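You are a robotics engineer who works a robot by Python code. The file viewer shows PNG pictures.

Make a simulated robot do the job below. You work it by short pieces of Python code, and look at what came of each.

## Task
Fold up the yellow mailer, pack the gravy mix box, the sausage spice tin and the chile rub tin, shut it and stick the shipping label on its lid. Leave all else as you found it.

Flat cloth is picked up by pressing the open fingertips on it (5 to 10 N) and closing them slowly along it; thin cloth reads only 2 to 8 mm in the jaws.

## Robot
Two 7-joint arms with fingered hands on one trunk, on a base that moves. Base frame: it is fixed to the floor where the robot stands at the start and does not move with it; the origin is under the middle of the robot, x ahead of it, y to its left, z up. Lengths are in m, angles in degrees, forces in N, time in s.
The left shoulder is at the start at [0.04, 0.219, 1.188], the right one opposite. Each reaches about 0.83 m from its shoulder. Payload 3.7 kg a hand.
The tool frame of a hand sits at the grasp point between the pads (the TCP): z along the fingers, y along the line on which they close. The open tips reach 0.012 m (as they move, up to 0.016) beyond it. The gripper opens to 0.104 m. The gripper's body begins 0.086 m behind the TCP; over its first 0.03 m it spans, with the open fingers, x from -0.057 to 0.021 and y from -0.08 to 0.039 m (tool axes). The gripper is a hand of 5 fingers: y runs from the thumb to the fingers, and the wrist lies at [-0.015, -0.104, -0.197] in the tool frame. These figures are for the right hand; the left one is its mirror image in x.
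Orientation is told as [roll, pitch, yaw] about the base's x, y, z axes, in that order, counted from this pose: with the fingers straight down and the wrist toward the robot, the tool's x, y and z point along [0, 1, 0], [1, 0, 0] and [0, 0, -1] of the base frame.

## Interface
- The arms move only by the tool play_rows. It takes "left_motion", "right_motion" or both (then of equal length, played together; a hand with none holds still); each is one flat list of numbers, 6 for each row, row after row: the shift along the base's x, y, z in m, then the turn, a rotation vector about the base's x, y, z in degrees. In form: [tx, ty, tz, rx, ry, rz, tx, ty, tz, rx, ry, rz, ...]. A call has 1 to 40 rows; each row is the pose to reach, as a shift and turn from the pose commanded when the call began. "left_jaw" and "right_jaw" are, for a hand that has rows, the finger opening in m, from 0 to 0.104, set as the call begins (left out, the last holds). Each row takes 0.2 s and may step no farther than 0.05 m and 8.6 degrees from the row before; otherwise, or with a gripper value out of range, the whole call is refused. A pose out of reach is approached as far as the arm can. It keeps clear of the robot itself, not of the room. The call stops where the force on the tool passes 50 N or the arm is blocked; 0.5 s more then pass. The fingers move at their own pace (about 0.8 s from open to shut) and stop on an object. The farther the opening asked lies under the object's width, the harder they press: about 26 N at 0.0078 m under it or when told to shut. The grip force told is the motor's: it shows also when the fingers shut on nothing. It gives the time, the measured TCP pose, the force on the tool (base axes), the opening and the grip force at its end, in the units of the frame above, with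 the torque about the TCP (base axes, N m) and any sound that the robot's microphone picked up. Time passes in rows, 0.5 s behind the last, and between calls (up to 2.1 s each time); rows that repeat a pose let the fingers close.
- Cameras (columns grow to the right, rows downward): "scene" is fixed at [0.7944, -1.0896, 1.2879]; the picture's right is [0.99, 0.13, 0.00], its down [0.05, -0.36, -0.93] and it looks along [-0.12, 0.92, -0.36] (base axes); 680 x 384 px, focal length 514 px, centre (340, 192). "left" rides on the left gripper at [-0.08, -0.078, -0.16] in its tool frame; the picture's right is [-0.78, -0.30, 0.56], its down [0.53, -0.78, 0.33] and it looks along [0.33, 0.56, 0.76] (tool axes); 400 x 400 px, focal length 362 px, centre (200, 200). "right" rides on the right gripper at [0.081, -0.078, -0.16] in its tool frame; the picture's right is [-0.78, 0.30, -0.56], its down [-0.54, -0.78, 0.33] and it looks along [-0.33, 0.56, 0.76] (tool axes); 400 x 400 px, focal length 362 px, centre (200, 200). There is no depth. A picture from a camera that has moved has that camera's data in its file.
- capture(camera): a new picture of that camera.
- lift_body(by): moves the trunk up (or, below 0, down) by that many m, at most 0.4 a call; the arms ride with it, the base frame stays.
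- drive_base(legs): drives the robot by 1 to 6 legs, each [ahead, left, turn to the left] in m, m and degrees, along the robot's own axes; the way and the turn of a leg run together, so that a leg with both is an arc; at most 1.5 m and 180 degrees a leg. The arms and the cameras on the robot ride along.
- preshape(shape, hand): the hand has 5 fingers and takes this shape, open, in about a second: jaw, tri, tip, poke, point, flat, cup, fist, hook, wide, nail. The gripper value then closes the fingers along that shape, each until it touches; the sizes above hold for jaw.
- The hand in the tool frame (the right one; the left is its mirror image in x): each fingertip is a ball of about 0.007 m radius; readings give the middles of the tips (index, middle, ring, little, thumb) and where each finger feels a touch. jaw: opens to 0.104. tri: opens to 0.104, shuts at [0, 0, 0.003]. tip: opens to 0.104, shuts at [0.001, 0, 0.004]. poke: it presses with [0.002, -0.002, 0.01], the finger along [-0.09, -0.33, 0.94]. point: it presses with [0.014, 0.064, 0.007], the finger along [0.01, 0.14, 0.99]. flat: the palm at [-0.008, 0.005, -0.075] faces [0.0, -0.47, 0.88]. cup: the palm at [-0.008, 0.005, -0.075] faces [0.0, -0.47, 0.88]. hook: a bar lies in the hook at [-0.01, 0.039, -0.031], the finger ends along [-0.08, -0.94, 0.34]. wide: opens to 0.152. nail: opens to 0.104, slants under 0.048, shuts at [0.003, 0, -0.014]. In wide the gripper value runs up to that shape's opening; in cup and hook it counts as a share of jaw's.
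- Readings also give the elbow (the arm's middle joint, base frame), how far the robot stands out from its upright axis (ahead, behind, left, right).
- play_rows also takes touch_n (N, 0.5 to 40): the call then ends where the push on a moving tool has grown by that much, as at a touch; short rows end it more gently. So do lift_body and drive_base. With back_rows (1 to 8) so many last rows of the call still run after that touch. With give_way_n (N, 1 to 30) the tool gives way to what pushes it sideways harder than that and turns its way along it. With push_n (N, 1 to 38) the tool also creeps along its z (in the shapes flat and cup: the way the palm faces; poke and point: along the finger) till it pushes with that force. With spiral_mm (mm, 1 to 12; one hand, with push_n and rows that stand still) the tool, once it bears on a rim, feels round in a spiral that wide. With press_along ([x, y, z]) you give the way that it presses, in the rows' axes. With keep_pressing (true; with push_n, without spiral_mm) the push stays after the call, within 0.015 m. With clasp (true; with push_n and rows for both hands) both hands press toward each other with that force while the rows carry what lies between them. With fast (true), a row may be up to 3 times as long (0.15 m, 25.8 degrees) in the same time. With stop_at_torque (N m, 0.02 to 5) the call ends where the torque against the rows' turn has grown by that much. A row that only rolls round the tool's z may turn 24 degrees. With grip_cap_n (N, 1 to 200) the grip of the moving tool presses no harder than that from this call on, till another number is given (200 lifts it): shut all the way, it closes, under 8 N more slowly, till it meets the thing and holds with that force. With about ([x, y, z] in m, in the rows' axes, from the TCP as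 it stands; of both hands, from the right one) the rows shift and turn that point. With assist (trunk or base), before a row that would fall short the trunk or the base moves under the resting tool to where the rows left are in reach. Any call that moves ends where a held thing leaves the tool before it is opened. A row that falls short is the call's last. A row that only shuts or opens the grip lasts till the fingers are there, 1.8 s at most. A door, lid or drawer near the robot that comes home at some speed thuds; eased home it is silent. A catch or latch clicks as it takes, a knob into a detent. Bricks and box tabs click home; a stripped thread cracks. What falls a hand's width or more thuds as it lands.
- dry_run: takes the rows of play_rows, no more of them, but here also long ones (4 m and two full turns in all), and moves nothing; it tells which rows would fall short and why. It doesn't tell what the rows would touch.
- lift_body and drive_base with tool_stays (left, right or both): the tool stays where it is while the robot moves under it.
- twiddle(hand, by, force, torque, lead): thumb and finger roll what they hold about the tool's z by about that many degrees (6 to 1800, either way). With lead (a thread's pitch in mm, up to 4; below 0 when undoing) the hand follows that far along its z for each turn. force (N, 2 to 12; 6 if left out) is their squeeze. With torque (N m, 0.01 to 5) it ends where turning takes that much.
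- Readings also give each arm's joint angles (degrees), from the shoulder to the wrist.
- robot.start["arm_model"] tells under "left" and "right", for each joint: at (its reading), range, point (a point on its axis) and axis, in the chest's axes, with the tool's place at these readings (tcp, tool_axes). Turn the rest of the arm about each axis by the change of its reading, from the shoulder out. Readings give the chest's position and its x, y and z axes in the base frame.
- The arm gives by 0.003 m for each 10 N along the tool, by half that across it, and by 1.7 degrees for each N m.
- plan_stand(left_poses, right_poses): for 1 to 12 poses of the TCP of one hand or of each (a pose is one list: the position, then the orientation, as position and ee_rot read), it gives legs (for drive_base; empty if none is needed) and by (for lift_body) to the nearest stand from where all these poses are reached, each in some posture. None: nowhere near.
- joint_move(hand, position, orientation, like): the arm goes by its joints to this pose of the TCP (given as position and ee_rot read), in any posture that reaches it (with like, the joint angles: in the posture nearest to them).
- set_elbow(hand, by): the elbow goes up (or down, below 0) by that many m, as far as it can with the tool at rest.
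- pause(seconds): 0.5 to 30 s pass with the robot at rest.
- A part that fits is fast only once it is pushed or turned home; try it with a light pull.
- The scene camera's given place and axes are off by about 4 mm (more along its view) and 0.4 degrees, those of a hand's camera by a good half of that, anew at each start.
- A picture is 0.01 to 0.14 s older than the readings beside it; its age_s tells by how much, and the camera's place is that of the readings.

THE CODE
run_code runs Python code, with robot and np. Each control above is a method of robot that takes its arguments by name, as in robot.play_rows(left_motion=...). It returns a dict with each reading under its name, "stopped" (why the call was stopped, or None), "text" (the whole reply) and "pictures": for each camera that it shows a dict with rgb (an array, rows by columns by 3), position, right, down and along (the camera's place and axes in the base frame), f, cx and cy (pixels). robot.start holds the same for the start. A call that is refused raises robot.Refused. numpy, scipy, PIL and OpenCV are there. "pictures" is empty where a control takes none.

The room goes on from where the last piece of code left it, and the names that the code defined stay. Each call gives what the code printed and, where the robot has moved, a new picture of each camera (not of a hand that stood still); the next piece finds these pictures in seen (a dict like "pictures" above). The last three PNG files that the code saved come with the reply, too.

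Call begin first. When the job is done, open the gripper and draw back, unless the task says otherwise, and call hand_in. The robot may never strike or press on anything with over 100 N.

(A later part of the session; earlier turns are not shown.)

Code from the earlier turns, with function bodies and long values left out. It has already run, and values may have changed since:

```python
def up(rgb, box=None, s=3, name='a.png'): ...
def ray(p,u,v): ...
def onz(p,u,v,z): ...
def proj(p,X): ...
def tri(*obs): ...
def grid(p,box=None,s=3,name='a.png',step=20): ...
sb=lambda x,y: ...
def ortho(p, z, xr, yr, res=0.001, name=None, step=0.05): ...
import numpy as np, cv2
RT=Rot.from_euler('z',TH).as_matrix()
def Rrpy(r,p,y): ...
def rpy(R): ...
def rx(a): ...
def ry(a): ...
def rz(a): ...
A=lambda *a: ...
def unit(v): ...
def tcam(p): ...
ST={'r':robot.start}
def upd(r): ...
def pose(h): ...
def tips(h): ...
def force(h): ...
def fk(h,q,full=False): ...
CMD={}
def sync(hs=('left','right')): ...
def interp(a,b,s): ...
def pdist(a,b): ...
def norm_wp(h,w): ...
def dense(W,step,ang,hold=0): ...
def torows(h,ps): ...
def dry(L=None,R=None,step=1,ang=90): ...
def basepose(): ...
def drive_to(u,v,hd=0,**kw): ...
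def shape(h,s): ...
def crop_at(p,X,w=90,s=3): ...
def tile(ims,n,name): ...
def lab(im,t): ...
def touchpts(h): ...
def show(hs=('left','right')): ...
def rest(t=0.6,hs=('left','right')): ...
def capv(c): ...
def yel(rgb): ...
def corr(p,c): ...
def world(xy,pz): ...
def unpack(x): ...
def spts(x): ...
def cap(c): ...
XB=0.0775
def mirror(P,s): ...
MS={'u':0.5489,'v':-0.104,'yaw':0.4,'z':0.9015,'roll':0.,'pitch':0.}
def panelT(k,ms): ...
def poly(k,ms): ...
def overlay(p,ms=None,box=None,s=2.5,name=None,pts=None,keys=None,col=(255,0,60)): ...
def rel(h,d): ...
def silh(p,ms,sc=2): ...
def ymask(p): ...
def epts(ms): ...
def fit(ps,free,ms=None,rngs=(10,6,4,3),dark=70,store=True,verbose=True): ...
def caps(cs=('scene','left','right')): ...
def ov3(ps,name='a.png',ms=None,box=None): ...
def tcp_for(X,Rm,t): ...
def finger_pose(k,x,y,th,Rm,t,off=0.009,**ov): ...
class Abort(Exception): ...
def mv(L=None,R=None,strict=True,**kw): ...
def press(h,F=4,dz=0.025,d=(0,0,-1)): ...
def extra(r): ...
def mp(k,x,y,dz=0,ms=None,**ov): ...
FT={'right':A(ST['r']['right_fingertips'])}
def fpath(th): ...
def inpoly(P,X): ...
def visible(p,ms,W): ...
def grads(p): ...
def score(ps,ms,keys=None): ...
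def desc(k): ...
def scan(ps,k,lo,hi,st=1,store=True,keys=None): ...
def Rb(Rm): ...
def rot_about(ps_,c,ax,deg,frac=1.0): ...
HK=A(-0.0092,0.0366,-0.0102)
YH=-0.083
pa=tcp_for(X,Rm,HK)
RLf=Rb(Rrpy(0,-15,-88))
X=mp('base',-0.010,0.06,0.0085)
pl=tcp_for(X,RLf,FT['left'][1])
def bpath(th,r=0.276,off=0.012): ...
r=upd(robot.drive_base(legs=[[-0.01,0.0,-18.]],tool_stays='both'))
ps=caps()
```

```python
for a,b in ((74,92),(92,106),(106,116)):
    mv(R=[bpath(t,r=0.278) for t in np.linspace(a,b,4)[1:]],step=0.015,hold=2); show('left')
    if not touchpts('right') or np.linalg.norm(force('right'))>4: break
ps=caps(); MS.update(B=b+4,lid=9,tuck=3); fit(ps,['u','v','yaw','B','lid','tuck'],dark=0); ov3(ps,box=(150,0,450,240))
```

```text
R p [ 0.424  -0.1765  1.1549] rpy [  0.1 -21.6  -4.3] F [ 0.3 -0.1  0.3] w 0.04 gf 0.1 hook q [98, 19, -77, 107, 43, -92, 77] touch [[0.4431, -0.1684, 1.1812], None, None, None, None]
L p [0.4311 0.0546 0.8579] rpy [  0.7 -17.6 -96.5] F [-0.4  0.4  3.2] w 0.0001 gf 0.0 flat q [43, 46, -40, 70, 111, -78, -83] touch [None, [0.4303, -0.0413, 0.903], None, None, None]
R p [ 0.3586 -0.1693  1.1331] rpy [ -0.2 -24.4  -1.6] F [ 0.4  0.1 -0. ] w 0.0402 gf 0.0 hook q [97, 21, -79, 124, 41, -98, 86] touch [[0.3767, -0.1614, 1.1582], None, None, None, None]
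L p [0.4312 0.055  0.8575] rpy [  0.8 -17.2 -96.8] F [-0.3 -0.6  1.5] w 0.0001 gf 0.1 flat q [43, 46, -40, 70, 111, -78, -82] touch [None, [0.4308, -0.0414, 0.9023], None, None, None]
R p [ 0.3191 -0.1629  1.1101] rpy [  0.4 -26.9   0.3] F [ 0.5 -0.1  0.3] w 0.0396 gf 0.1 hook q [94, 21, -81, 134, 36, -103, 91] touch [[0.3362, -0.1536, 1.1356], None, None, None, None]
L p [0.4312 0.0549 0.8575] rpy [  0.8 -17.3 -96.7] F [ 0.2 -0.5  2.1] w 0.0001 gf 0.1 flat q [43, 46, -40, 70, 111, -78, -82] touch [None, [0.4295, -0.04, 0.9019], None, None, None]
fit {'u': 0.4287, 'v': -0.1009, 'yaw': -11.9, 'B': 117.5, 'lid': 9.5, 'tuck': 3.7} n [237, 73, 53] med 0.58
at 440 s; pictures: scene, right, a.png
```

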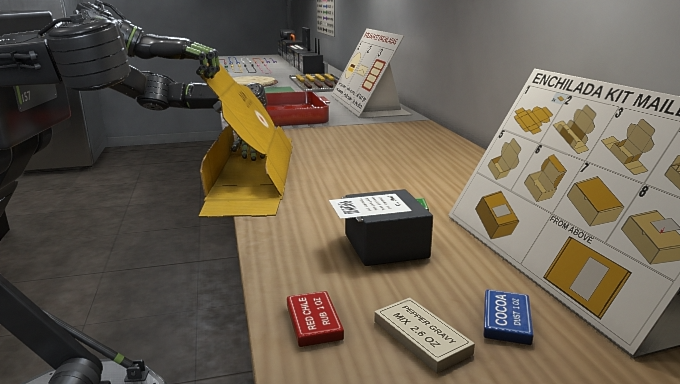

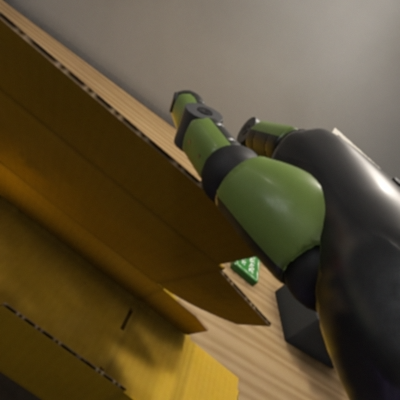

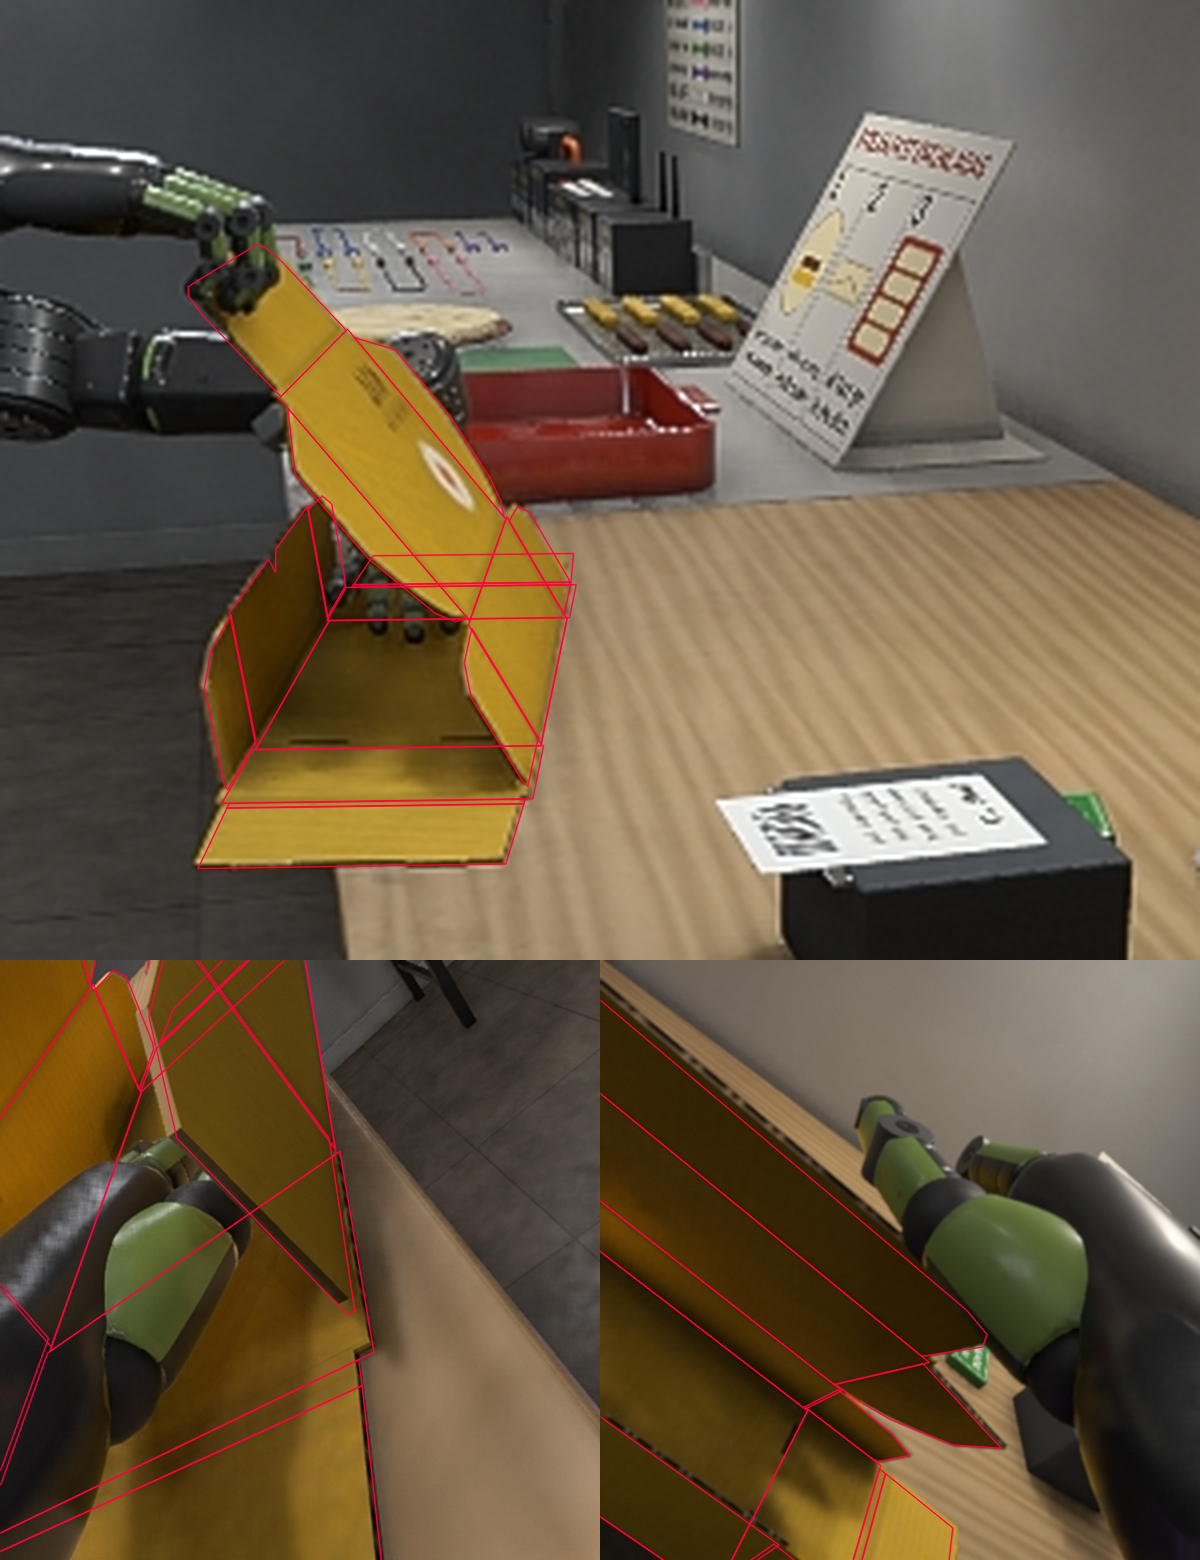

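```python
print(ST['r']['left_fingertips'])
mv(L=rel('left',(0,0,-0.005)),step=0.002,hold=3)
mv(R=[bpath(t,r=0.278) for t in (116,118.5)],step=0.01,hold=2); show('left')
ps=caps(); fit(ps,['u','v','yaw','B','lid','tuck'],dark=0,rngs=(5,4,3))
mv(R=[bpath(t,r=0.278) for t in np.linspace(112,70,9)],step=0.015,hold=2); show('left')
ps=caps(); MS.update(B=86,lid=0,tuck=0); fit(ps,['u','v','yaw','B','lid','tuck','F'],dark=0); ov3(ps,box=(150,0,450,240))
```

```text
[[-0.0122, 0.0981, -0.0268], [0.0106, 0.1061, -0.0196], [0.0336, 0.0978, -0.0243], [0.0551, 0.0748, -0.0362], [-0.0401, 0.0569, -0.0473]]
L p [0.4331 0.0556 0.8547] rpy [  0.9 -17.9 -96.9] F [-0.6  0.2  4.1] w 0.0001 gf 0.0 flat q [43, 46, -40, 69, 111, -78, -84] touch [None, [0.4327, -0.0404, 0.9026], [0.4556, -0.0329, 0.9027], None, None]
R p [ 0.2981 -0.1547  1.1035] rpy [  0.2 -27.1  -2.6] F [ 0.2  0.1 -0.2] w 0.0396 gf 0.0 hook q [99, 17, -87, 136, 38, -108, 102] touch [[0.3155, -0.1458, 1.1295], None, None, None, None]
L p [0.4331 0.0555 0.8552] rpy [  1.1 -18.2 -96.8] F [-0.9 -1.   6.7] w 0.0001 gf 0.1 flat q [43, 45, -40, 69, 111, -78, -84] touch [None, [0.4324, -0.0407, 0.9025], [0.4546, -0.0327, 0.9029], None, None]
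fit {'u': 0.4283, 'v': -0.1029, 'yaw': -12.1, 'B': 122.1, 'lid': 8.1, 'tuck': 5.0} n [227, 63, 66] med 0.61
R p [ 0.5155 -0.1976  1.1528] rpy [  0.1 -16.5 -12.3] F [0.1 0.1 0.5] w 0.0396 gf 0.1 hook q [102, 12, -84, 80, 50, -82, 71] touch None
L p [0.4331 0.0552 0.8552] rpy [  1.  -18.2 -96.8] F [-0.7 -1.   6.4] w 0.0001 gf 0.0 flat q [43, 46, -40, 69, 111, -78, -84] touch [None, [0.4323, -0.041, 0.9028], None, None, None]
fit {'u': 0.4284, 'v': -0.1039, 'yaw': -12.0, 'B': 89.4, 'lid': 5.0, 'tuck': -33.8, 'F': 84.9} n [282, 74, 2] med 0.61
at 448 s; pictures: scene, right, a.png
```

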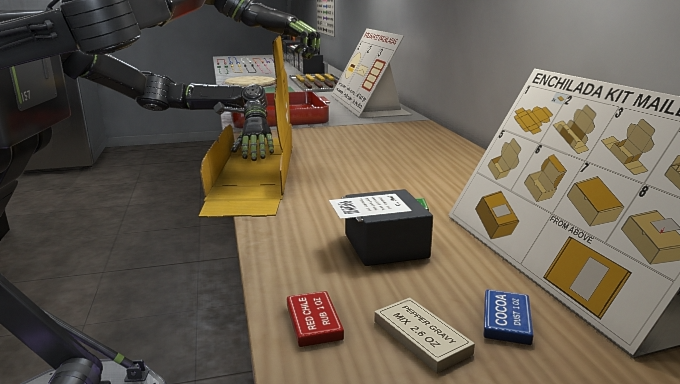

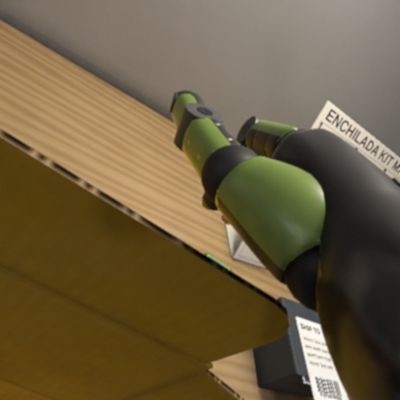

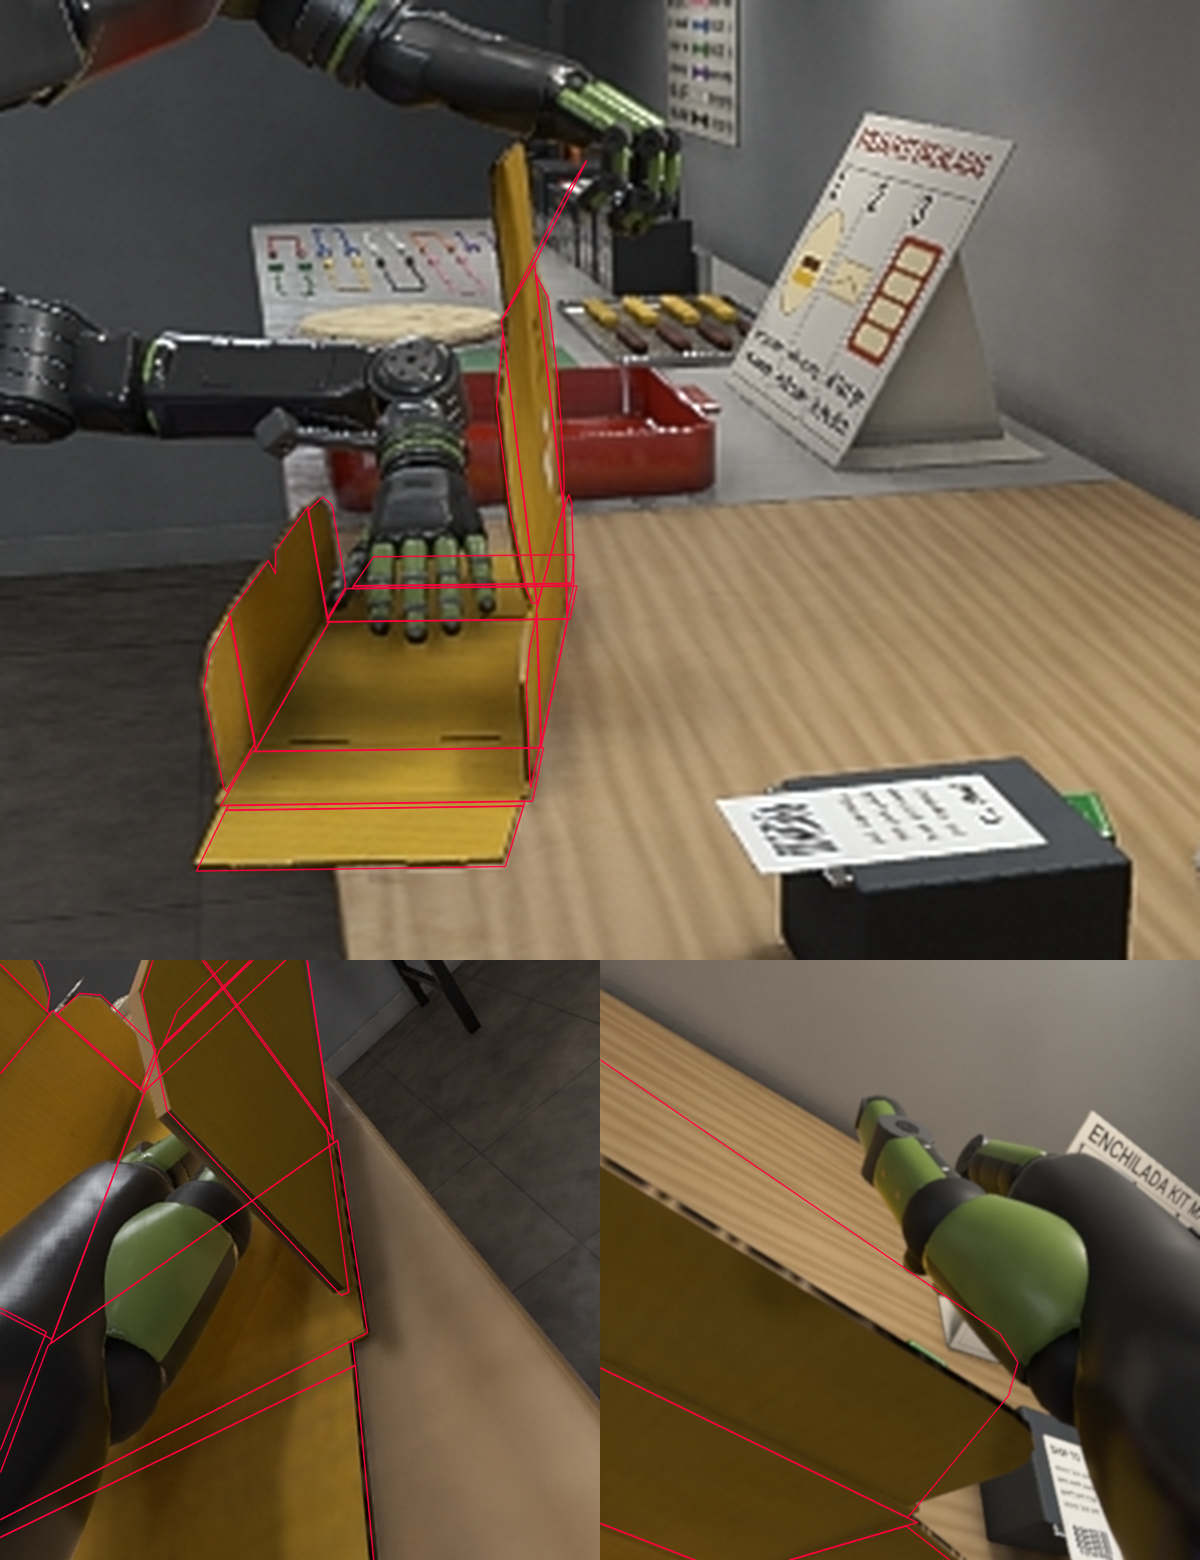

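```python
MS.update(tuck=2); fit(ps,['B','lid'],dark=0,rngs=(4,3))
KN=A(-0.005,0.074,-0.03); Rk_=Rb(Rrpy(0,-16,0))
def kp(th,gap=0.0015): return (tcp_for(mp('tuck',XB+0.27,-0.03,gap,B=th,lid=0,tuck=0),Rk_,KN),Rk_)
sync('right'); p1=kp(100)
mv(R=[rel('right',(0,0,0.07)),(p1[0]+A(0,0,0.08),Rk_),p1])
mv(R=[kp(t) for t in np.linspace(95,66,7)],step=0.012,hold=8); show('left')
ps=caps(); MS.update(B=72,lid=-4,tuck=-1); fit(ps,['B','lid'],dark=0); a1=overlay(ps[0],box=(180,0,380,240),s=3)
mv(R=[kp(t) for t in np.linspace(70,102,7)],step=0.012,hold=2)
ps=caps(); MS.update(B=85,lid=2,tuck=1); fit(ps,['B','lid'],dark=0); a2=overlay(ps[0],box=(180,0,380,240),s=3)
tile([a1,a2,overlay(ps[1],s=1.5),overlay(ps[2],s=1.5)],2,'a.png')
```

```text
fit {'B': 90.4, 'lid': 2.8} n [306, 72, 2] med 0.6
R p [ 0.3902 -0.12    1.1164] rpy [ -0.  -16.2 -12. ] F [ 0.5  0.5 -0.1] w 0.0396 gf 0.1 hook q [105, 8, -88, 104, 53, -97, 96] touch None
R p [ 0.543  -0.1526  1.0997] rpy [ -0.  -16.2 -12. ] F [-0.   0.2 -0. ] w 0.0396 gf 0.1 hook q [100, 3, -92, 70, 49, -75, 75] touch None
L p [0.4333 0.0557 0.8551] rpy [  1.  -18.3 -96.8] F [-0.4 -0.5  6. ] w 0.0001 gf 0.1 flat q [43, 46, -40, 69, 111, -78, -84] touch [None, [0.4325, -0.04, 0.903], None, None, None]
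fit {'B': 73.1, 'lid': -9.9} n [290, 57, 16] med 0.64
R p [ 0.3813 -0.1208  1.1147] rpy [ -0.  -16.2 -12. ] F [-0.2  0.2  0. ] w 0.0396 gf 0.1 hook q [106, 8, -88, 106, 53, -98, 97] touch None
fit {'B': 73.8, 'lid': 16.0} n [222, 69, 40] med 0.69
at 460 s; pictures: scene, right, a.png
```

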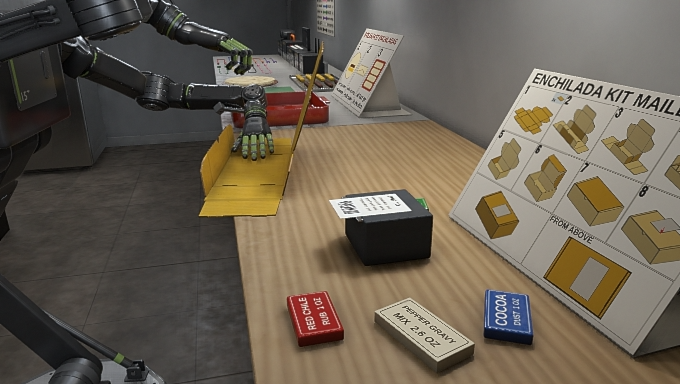

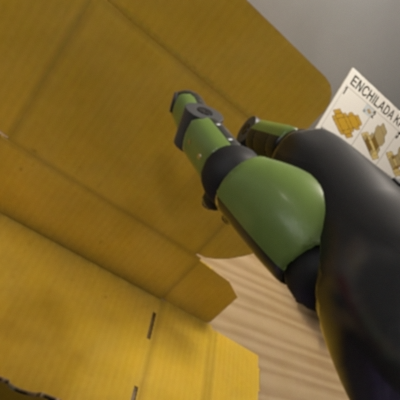

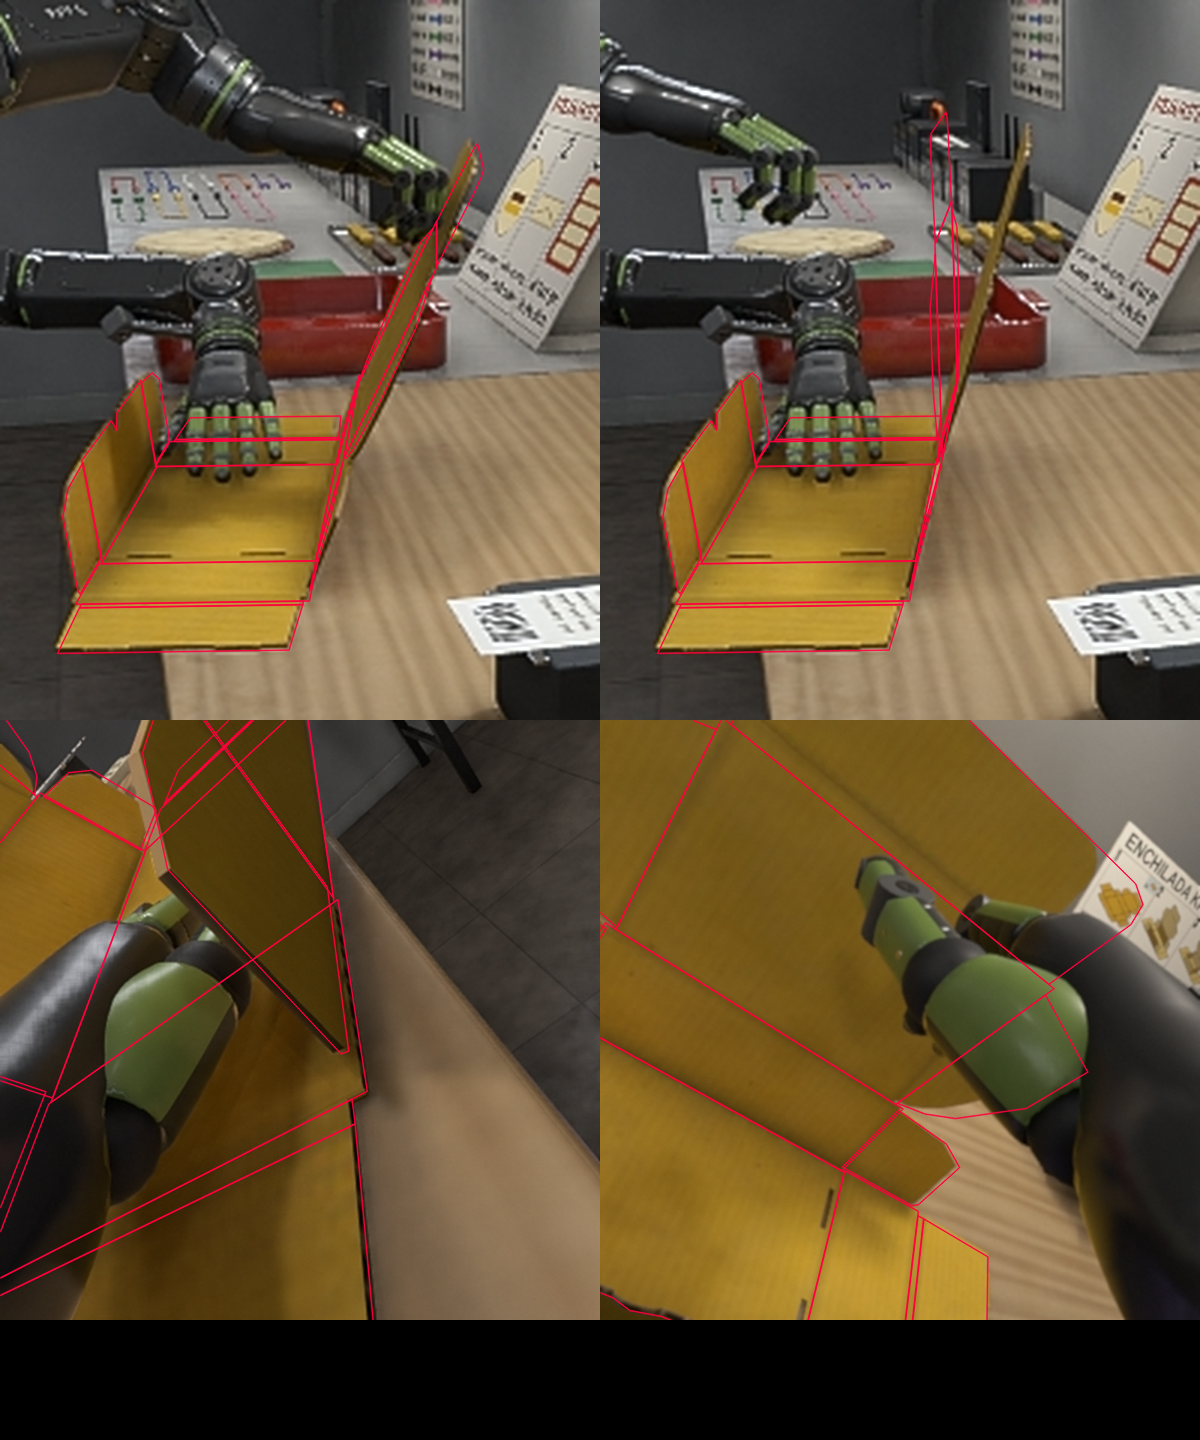

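```python
MS.update(B=73,lid=0,tuck=0); scan(ps,'B',65,85,0.5)
mv(L=rel('left',(0,0,-0.002)),step=0.002,hold=2)
pa=bpath(54,r=0.278)
mv(R=[rel('right',(0,0,0.09)),(pa[0]+A(-0.01,0,0.09),pa[1]),pa])
mv(R=[bpath(t,r=0.278) for t in np.linspace(60,113,12)],step=0.015,hold=3); show('left')
ps=caps(); MS.update(B=116,lid=8,tuck=4); fit(ps,['u','v','yaw','B','lid'],dark=0,rngs=(5,4,3))
mv(R=[bpath(t,r=0.278) for t in np.linspace(108,64,9)],step=0.015,hold=2); show('left')
ps=caps(); MS.update(B=85,lid=2,tuck=1); scan(ps,'B',75,95,0.5); scan(ps,'lid',-5,10,0.5); ov3(ps,box=(150,0,450,240))
```

```text
scan B [(72.0, 72.5), (75.0, 64.5), (76.5, 63.8), (78.0, 63.8)] med 62.1
  !! left off by 0.0123 3.1
L p [0.4335 0.0543 0.855 ] rpy [  1.1 -18.5 -96.7] F [-0.6  0.   7.3] w 0.0001 gf 0.0 flat q [43, 45, -40, 69, 111, -78, -84] touch [None, [0.432, -0.0401, 0.9042], None, None, None]
Traceback (most recent call last):
  File "code56", line 3, in <module>
    mv(L=rel('left',(0,0,-0.002)),step=0.002,hold=2)
    ~~^^^^^^^^^^^^^^^^^^^^^^^^^^^^^^^^^^^^^^^^^^^^^^
  File "code27", line 12, in mv
    if d>0.012 or a>5: raise Abort('off')
                       ^^^^^^^^^^^^^^^^^^
Abort: off
at 461 s; pictures: scene
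```

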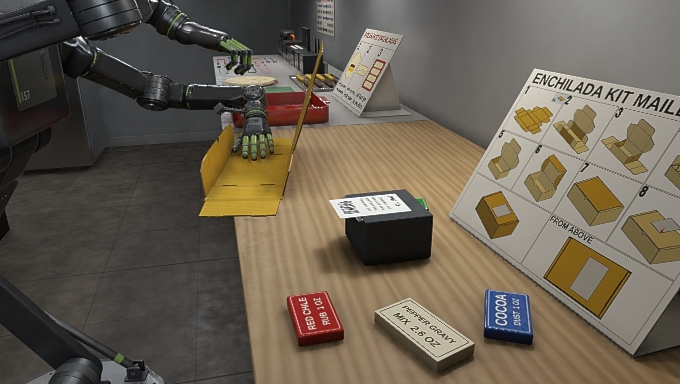

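```python
pa=bpath(54,r=0.278)
mv(R=[rel('right',(0,0,0.09)),(pa[0]+A(-0.01,0,0.09),pa[1]),pa])
mv(R=[bpath(t,r=0.278) for t in np.linspace(60,113,12)],step=0.015,hold=3); show('left')
ps=caps(); MS.update(B=116,lid=8,tuck=4); fit(ps,['u','v','yaw','B','lid'],dark=0,rngs=(5,4,3))
mv(R=[bpath(t,r=0.278) for t in np.linspace(108,64,9)],step=0.015,hold=2); show('left')
ps=caps(); MS.update(B=85,lid=2,tuck=1); scan(ps,'B',75,95,0.5); scan(ps,'lid',-5,10,0.5); ov3(ps,box=(150,0,450,240))
```

```text
R p [ 0.5976 -0.2166  1.1239] rpy [  0.2 -11.4 -12.1] F [ 1.5 -1.2  4.2] w 0.0396 gf 0.1 hook q [100, 0, -85, 46, 57, -68, 52] touch [None, None, None, None, [0.5831, -0.1863, 1.1884]]
R p [ 0.3224 -0.1623  1.1157] rpy [ -0.3 -26.7  -3.5] F [ 0.4 -0.4 -0. ] w 0.04 gf 0.2 hook q [104, 19, -89, 131, 42, -102, 101] touch [[0.34, -0.1548, 1.142], None, None, None, None]
L p [0.4334 0.054  0.8554] rpy [  1.1 -18.5 -96.7] F [0.  0.  8.1] w 0.0001 gf 0.1 flat q [42, 45, -40, 68, 112, -78, -85] touch [None, [0.4323, -0.0405, 0.9036], None, None, None]
fit {'u': 0.4286, 'v': -0.1023, 'yaw': -11.7, 'B': 119.1, 'lid': 4.5} n [244, 65, 59] med 0.59
R p [ 0.5458 -0.2022  1.1443] rpy [ -0.1 -14.8 -11.8] F [ 0.5 -0.  -0.1] w 0.04 gf 0.0 hook q [102, 9, -86, 70, 53, -76, 66] touch None
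L p [0.4335 0.0541 0.8554] rpy [  1.1 -18.5 -96.7] F [-0.3  0.4  8.5] w 0.0001 gf 0.0 flat q [42, 45, -40, 69, 112, -78, -84] touch [None, [0.4317, -0.0408, 0.9029], None, None, None]
scan B [(89.5, 51.5), (78.0, 45.1), (91.5, 43.9), (76.5, 42.4)] med 40.5
scan lid [(2.0, 29.4), (-4.5, 20.0), (-3.5, 19.7), (-2.0, 19.4)] med 19.6
at 474 s; pictures: scene, right, a.png
```

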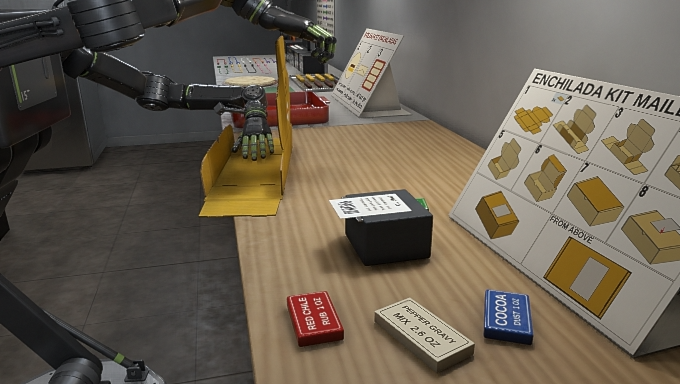

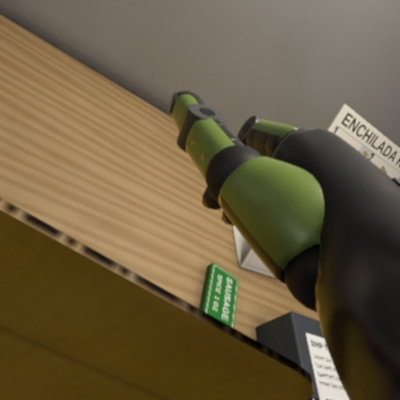

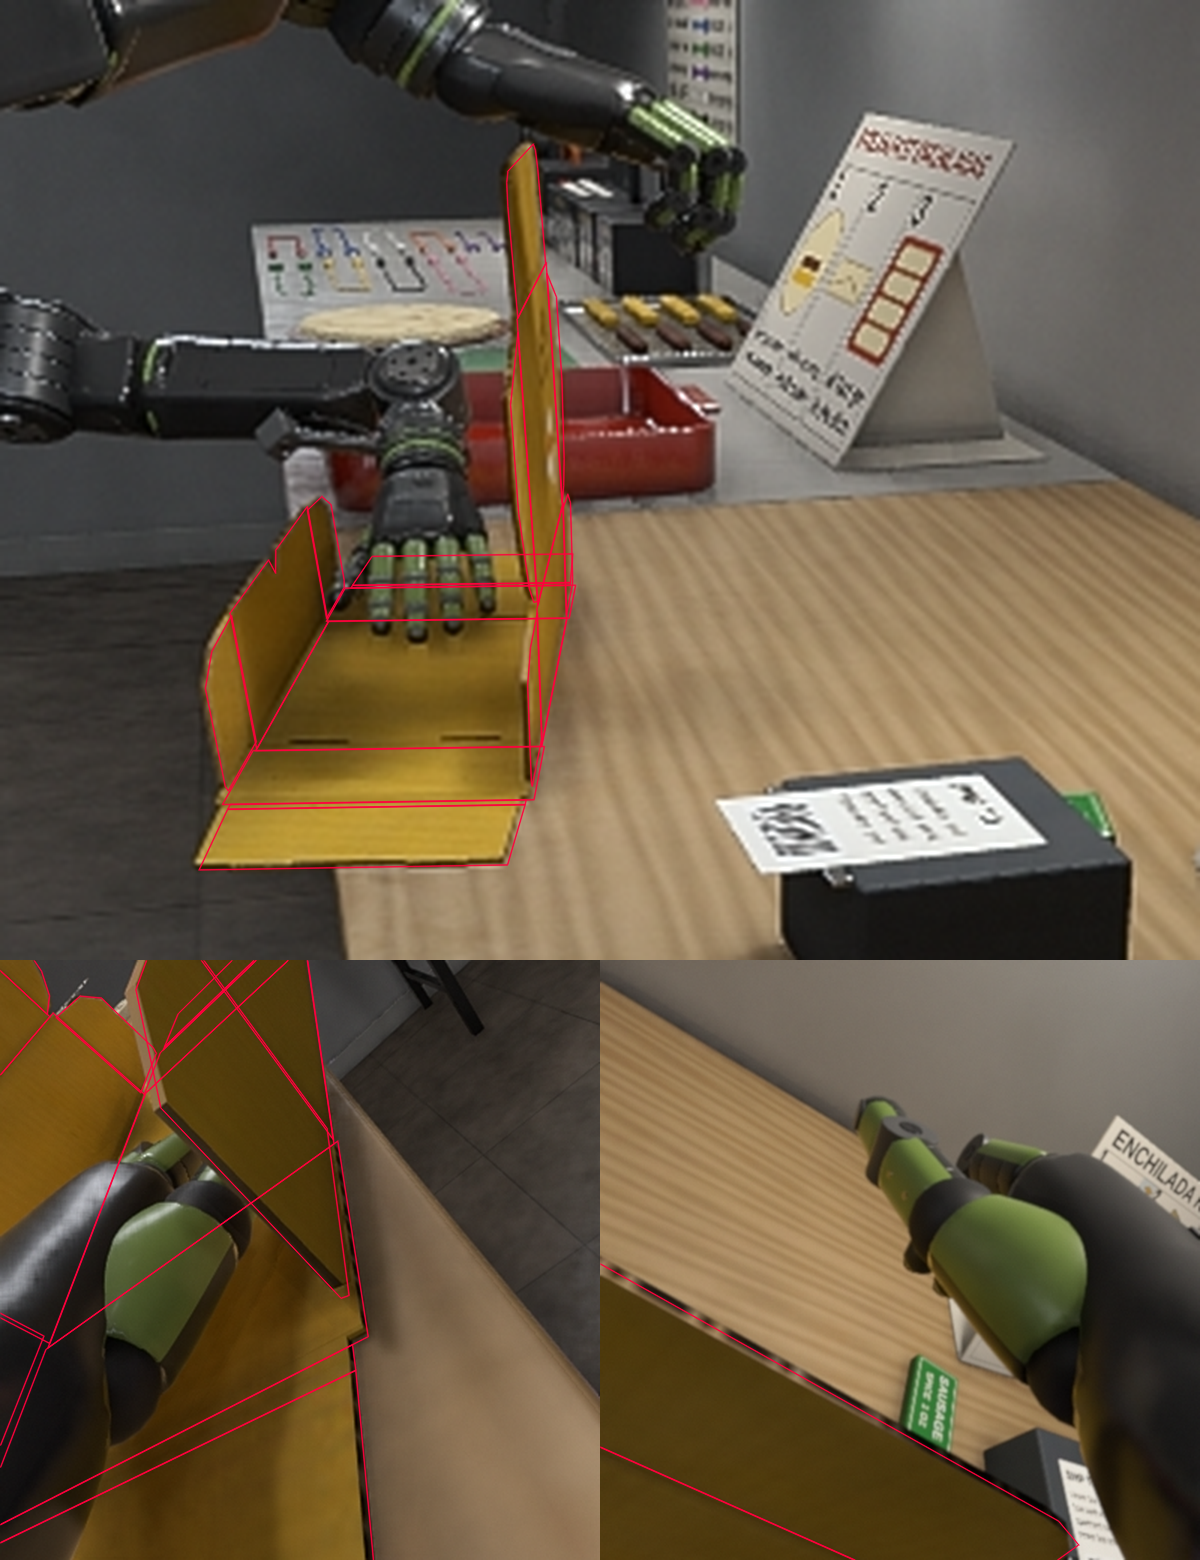

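```python
sync()
mv(R=[rel('right',(0,0,0.08)),rel('right',(-0.05,-0.2,0.08)),(A(0.36,-0.42,1.10),Rrpy(0,-15,10))])
mv(L=[rel('left',(0,0,0.025)),(rel('left',(0.005,0.03,0.16)),Rb(Rrpy(0,-1.2,-88)))],step=0.02)
shape('right','point'); shape('left','jaw'); upd(robot.pause(seconds=1)); sync()
PT={'right':A(ST['r']['right_fingertips'])[0]}; PT['left']=PT['right']*A(-1,1,1); print(ST['r']['right_fingertips'])
ps=caps(); fit(ps,['u','v','yaw'],dark=60,rngs=(5,4,3)); scan(ps,'F',75,95,0.5); ov3(ps,box=(150,0,450,240))
def earpath(h,k,th,r=0.055,zz=0.035):
    s=1 if k[-1]=='L' else -1; front=k[1]=='F'
    X=mp(k,(-1 if front else 1)*(XB+zz),s*(0.115+r),-0.009,**{k:th})
    yaw=np.interp(th,[0,125],[25,85]) if front else np.interp(th,[0,30,125],[88,85,50])
    Rm=Rb(Rrpy(0,-12 if front else -20,-s*yaw)); return (tcp_for(X,Rm,PT[h]),Rm)
dry(R=[earpath('right','eFR',t) for t in(-15,30,60,90,127)])
dry(R=[earpath('right','eBR',t) for t in(-15,30,60,90,127)])
```

```text
R p [ 0.3611 -0.4198  1.1029] rpy [  0.1 -15.3   9.7] F [0.4 0.4 0.3] w 0.04 gf 0.0 hook q [94, 69, -79, 118, 70, -57, 36] touch None
L p [0.4376 0.0839 1.0131] rpy [ -0.5   0.5 -99.7] F [-0.3 -0.2  0.3] w 0.0001 gf 0.1 flat q [65, 49, -43, 79, 102, -97, -62] touch None
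right point []
left jaw []
[[0.0138, 0.0624, 0.0002], [-0.009, -0.0068, -0.0567], [-0.0245, -0.0095, -0.0639], [-0.0365, -0.0099, -0.0672], [0.0176, 0.0309, -0.0269]]
fit {'u': 0.4282, 'v': -0.1035, 'yaw': -11.8} n [279, 102, 40] med 0.69
scan F [(82.5, 33.5), (86.0, 32.7), (87.5, 32.7), (94.0, 25.1)] med 27.7
right hand would fall short: row 1 (row 1: joint 4 at its end (1 is at the shoulder); short by 0.034 m and 0.0 degrees; another posture of the arm reaches the last pose; with assist the robot looks for a place from which the rows are in reach)
right fingertips at the last pose, as now bent (base frame): [[0.417, -0.036, 0.942], [0.446, -0.113, 0.983], [0.463, -0.116, 0.989], [0.475, -0.116, 0.993], [0.416, -0.072, 0.962]]
every row is in reach
right fingertips at the last pose, as now bent (base frame): [[0.478, -0.025, 0.936], [0.455, -0.11, 0.966], [0.466, -0.122, 0.971], [0.476, -0.129, 0.975], [0.455, -0.057, 0.951]]
at 486 s; pictures: scene, right, left, a.png
```

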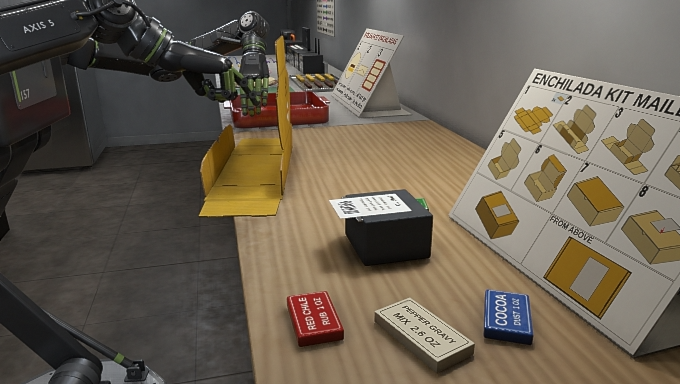

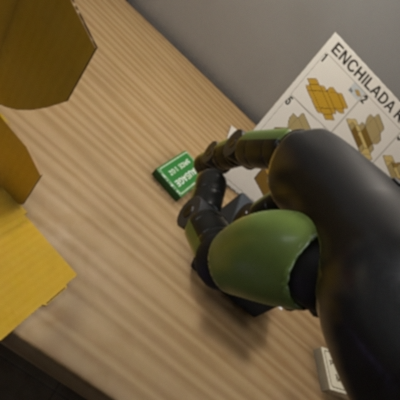

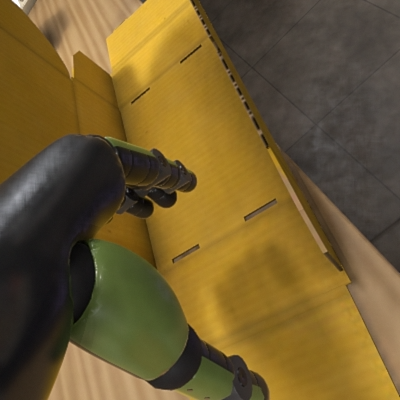

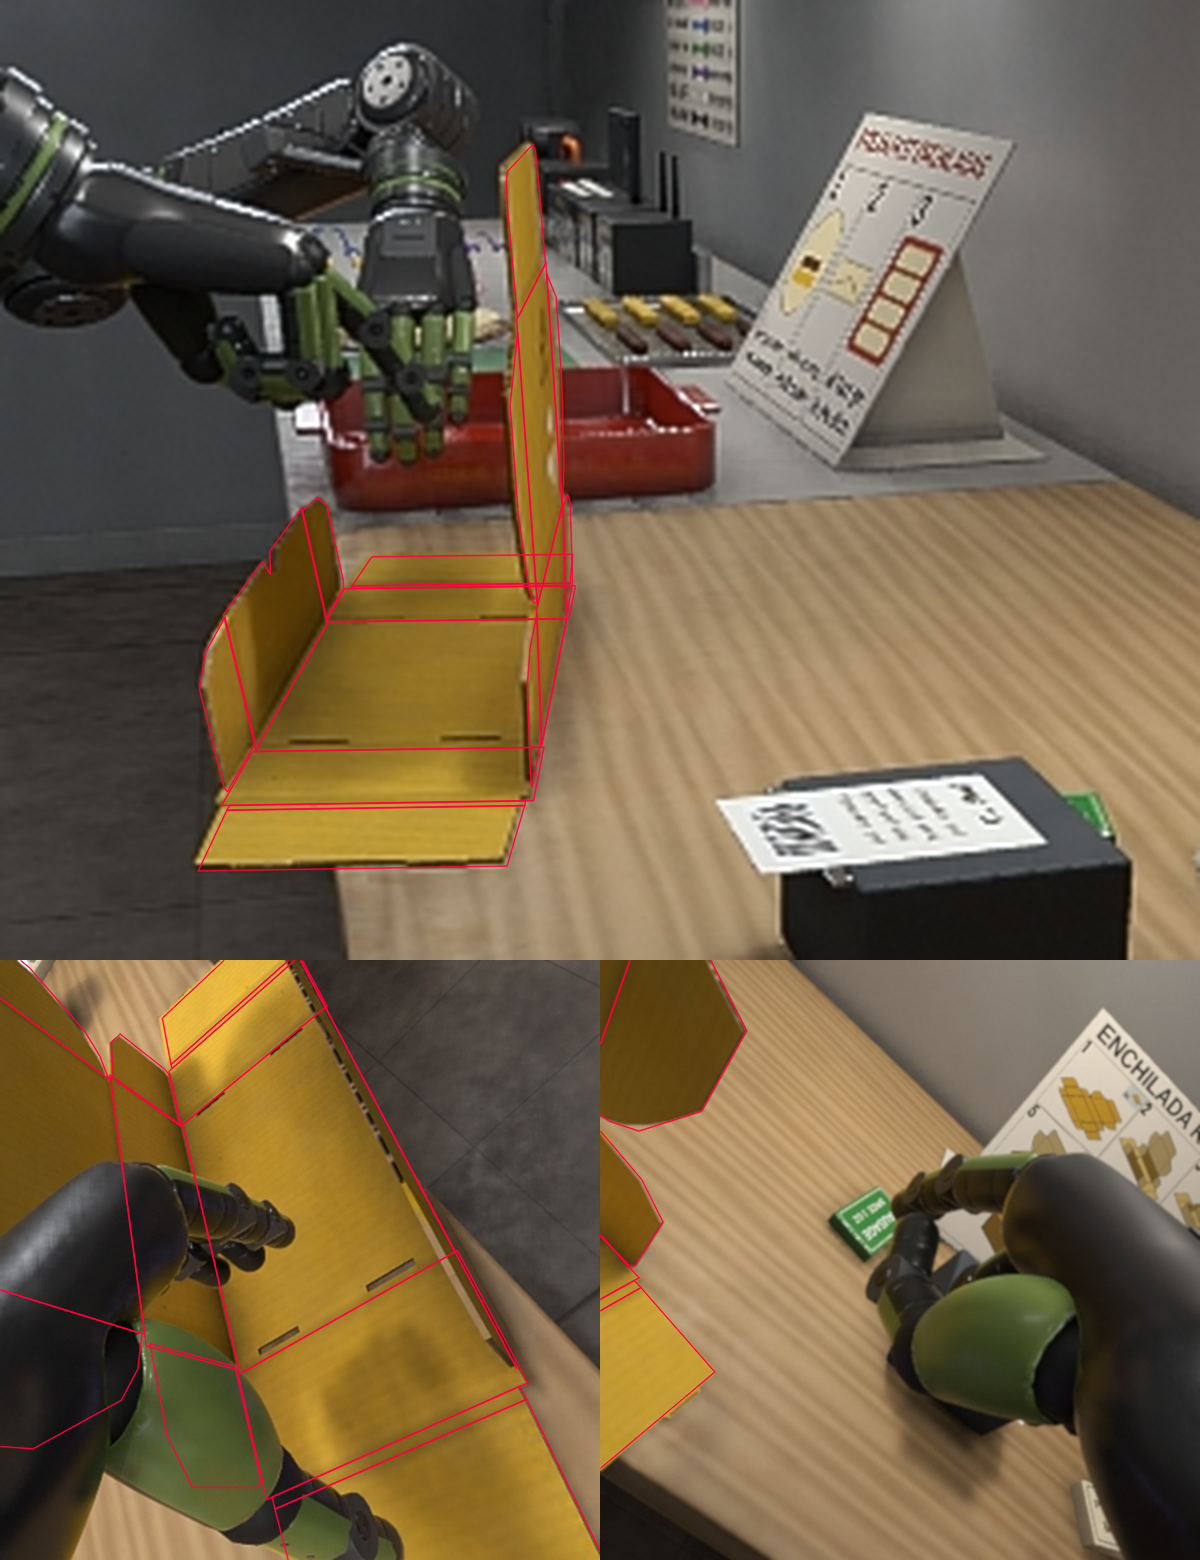

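```python
MS['F']=85
def hold_jaw(h,x,y,F=12,dz=0.06):
    s=1 if h=='left' else -1; k='L' if s>0 else 'R'
    Rm=Rb(Rrpy(0,-1.2,-s*88)); X=mp('base',x,y)
    mv(**{k:[(A(X[0],X[1],max(0.925+dz,0.0)),Rm),A(X[0],X[1],0.923)],('lj' if s>0 else 'rj'):0.104},step=0.02,quiet=True)
    press(h,F)
hold_jaw('left',-0.003,0.02,13,0.08)
def fp(th):
    Rm=Rb(Rrpy(0,-18,22)); return (tcp_for(mp('F',-0.138,-0.03,-0.009,F=th),Rm,PT['right']),Rm)
pa=fp(65)
mv(R=[(pa[0]+A(0,-0.1,0.08),pa[1]),(pa[0]+A(0,0,0.03),pa[1])]); sync('right'); mv(R=pa)
mv(R=[fp(t) for t in (75,85,95,105,115,122)],step=0.007,hold=2)
ps=caps(); scan(ps,'F',105,130); show('left'); ov3(ps,box=(150,0,450,240))
```

```text
L p [ 0.4285 -0.082   0.9128] rpy [   0.3   -1.7 -100.2] F [-1.8  4.  14.2] w 0.0939 gf 0.1 jaw q [59, 31, -53, 78, 91, -79, -55] touch [None, [0.4255, -0.145, 0.9034], None, None, [0.4374, -0.02, 0.9024]]
  !! right off by 0.1591 0.8
  NOTE ['right hand out of reach, approached as far as the arm can: row 7 (row 7: joint 4 at its end (1 is at the shoulder); short by 0.024 m and 0.0 degrees)']
R p [ 0.2819 -0.2757  1.0325] rpy [ -0.1 -17.2  10.2] F [0.  0.9 0.5] w 0.0002 gf 0.0 point q [85, 55, -84, 144, 38, -75, 74] touch None
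Traceback (most recent call last):
  File "code59", line 12, in <module>
    mv(R=[(pa[0]+A(0,-0.1,0.08),pa[1]),(pa[0]+A(0,0,0.03),pa[1])]); sync('right'); mv(R=pa)
    ~~^^^^^^^^^^^^^^^^^^^^^^^^^^^^^^^^^^^^^^^^^^^^^^^^^^^^^^^^^^^^
  File "code27", line 8, in mv
    if r['stopped'] or 'out of reach' in r['text']: raise Abort(r['stopped'] or 'reach')
                                                    ^^^^^^^^^^^^^^^^^^^^^^^^^^^^^^^^^^^^
Abort: reach
at 501 s; pictures: scene, right, left
```

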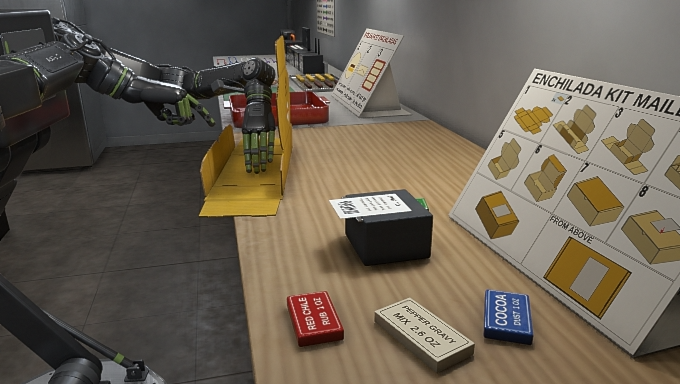

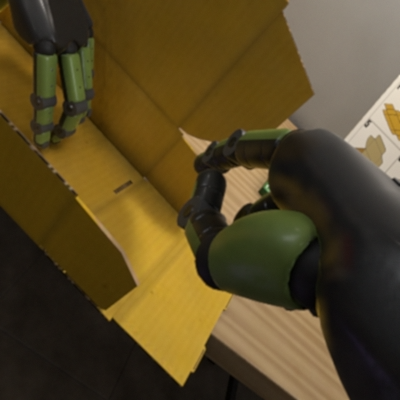

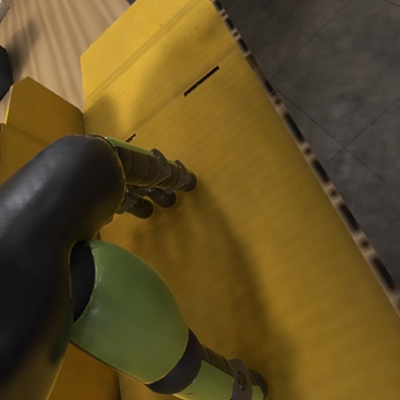

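```python
def base_shift(du,dv=0,dh=0,stay='both'):
    b,h=basepose(); d=rz(h).T@A(du,dv,0)
    r=upd(robot.drive_base(legs=[[float(d[0]),float(d[1]),float(dh)]],tool_stays=stay)); print('base',basepose(),r['stopped'],extra(r))
    for hh in('left','right'):
        if stay not in(hh,'both'): sync(hh)
    return r
def repress(h,F,d=(0,0,-1)):
    k='L' if h=='left' else 'R'
    for i in range(4):
        upd(robot.pause(seconds=0.5)); f=-(RT.T@A(ST['last'][h+'_mean force']))@A(d)
        if f>F-1.5: break
        sync(h); mv(**{k:CMD[h][0]+A(d)*min(0.004,(F-f)*0.0006)},quiet=True,strict=False)
    show(h)
sync('right'); base_shift(-0.08); sync('right')
mv(R=[(pa[0]+A(0,-0.0,0.06),pa[1])]); sync('right'); mv(R=pa)
repress('left',13)
mv(R=[fp(t) for t in (75,85,95,105,115,122)],step=0.007,hold=2)
ps=caps(); scan(ps,'F',105,130); show('left'); ov3(ps,box=(150,0,450,240))
```

```text
base (array([-0.1844, -0.1007,  0.    ]), -10.000000000000002) None []
R p [ 0.2577 -0.1351  0.9936] rpy [  0.2 -18.1  10. ] F [-1.2  0.2 -0.2] w 0.0002 gf 0.1 point q [80, 22, -89, 125, 26, -86, 84] touch None
R p [ 0.2574 -0.1324  0.9331] rpy [ -0.2 -17.8  10.4] F [-0.1  1.  -1.2] w 0.0002 gf 0.1 point q [74, 22, -95, 122, 17, -82, 86] touch None
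L p [ 0.4289 -0.0837  0.9129] rpy [   0.5   -1.3 -100.2] F [-1.3  0.8 11.8] w 0.0914 gf 0.0 jaw q [69, 19, -52, 46, 91, -83, -72] touch [None, [0.4269, -0.1465, 0.9032], None, None, [0.4364, -0.0226, 0.9029]]
R p [ 0.315  -0.1453  0.9394] rpy [ -0.2 -17.9  10.6] F [-3.1  0.6  0.4] w 0.0002 gf 0.2 point q [76, 22, -93, 112, 21, -72, 80] touch [[0.3796, -0.1236, 0.9562], None, None, None, None]
scan F [(124.0, 36.6), (122.0, 35.3), (117.0, 33.6), (111.0, 29.8)] med 31.6
L p [ 0.429  -0.0839  0.9129] rpy [   0.5   -1.4 -100.1] F [-2.4 -0.  12.7] w 0.0918 gf 0.0 jaw q [69, 19, -52, 46, 91, -83, -72] touch [None, [0.426, -0.1472, 0.9029], None, None, [0.4364, -0.0214, 0.9035]]
at 515 s; pictures: scene, right, a.png
```

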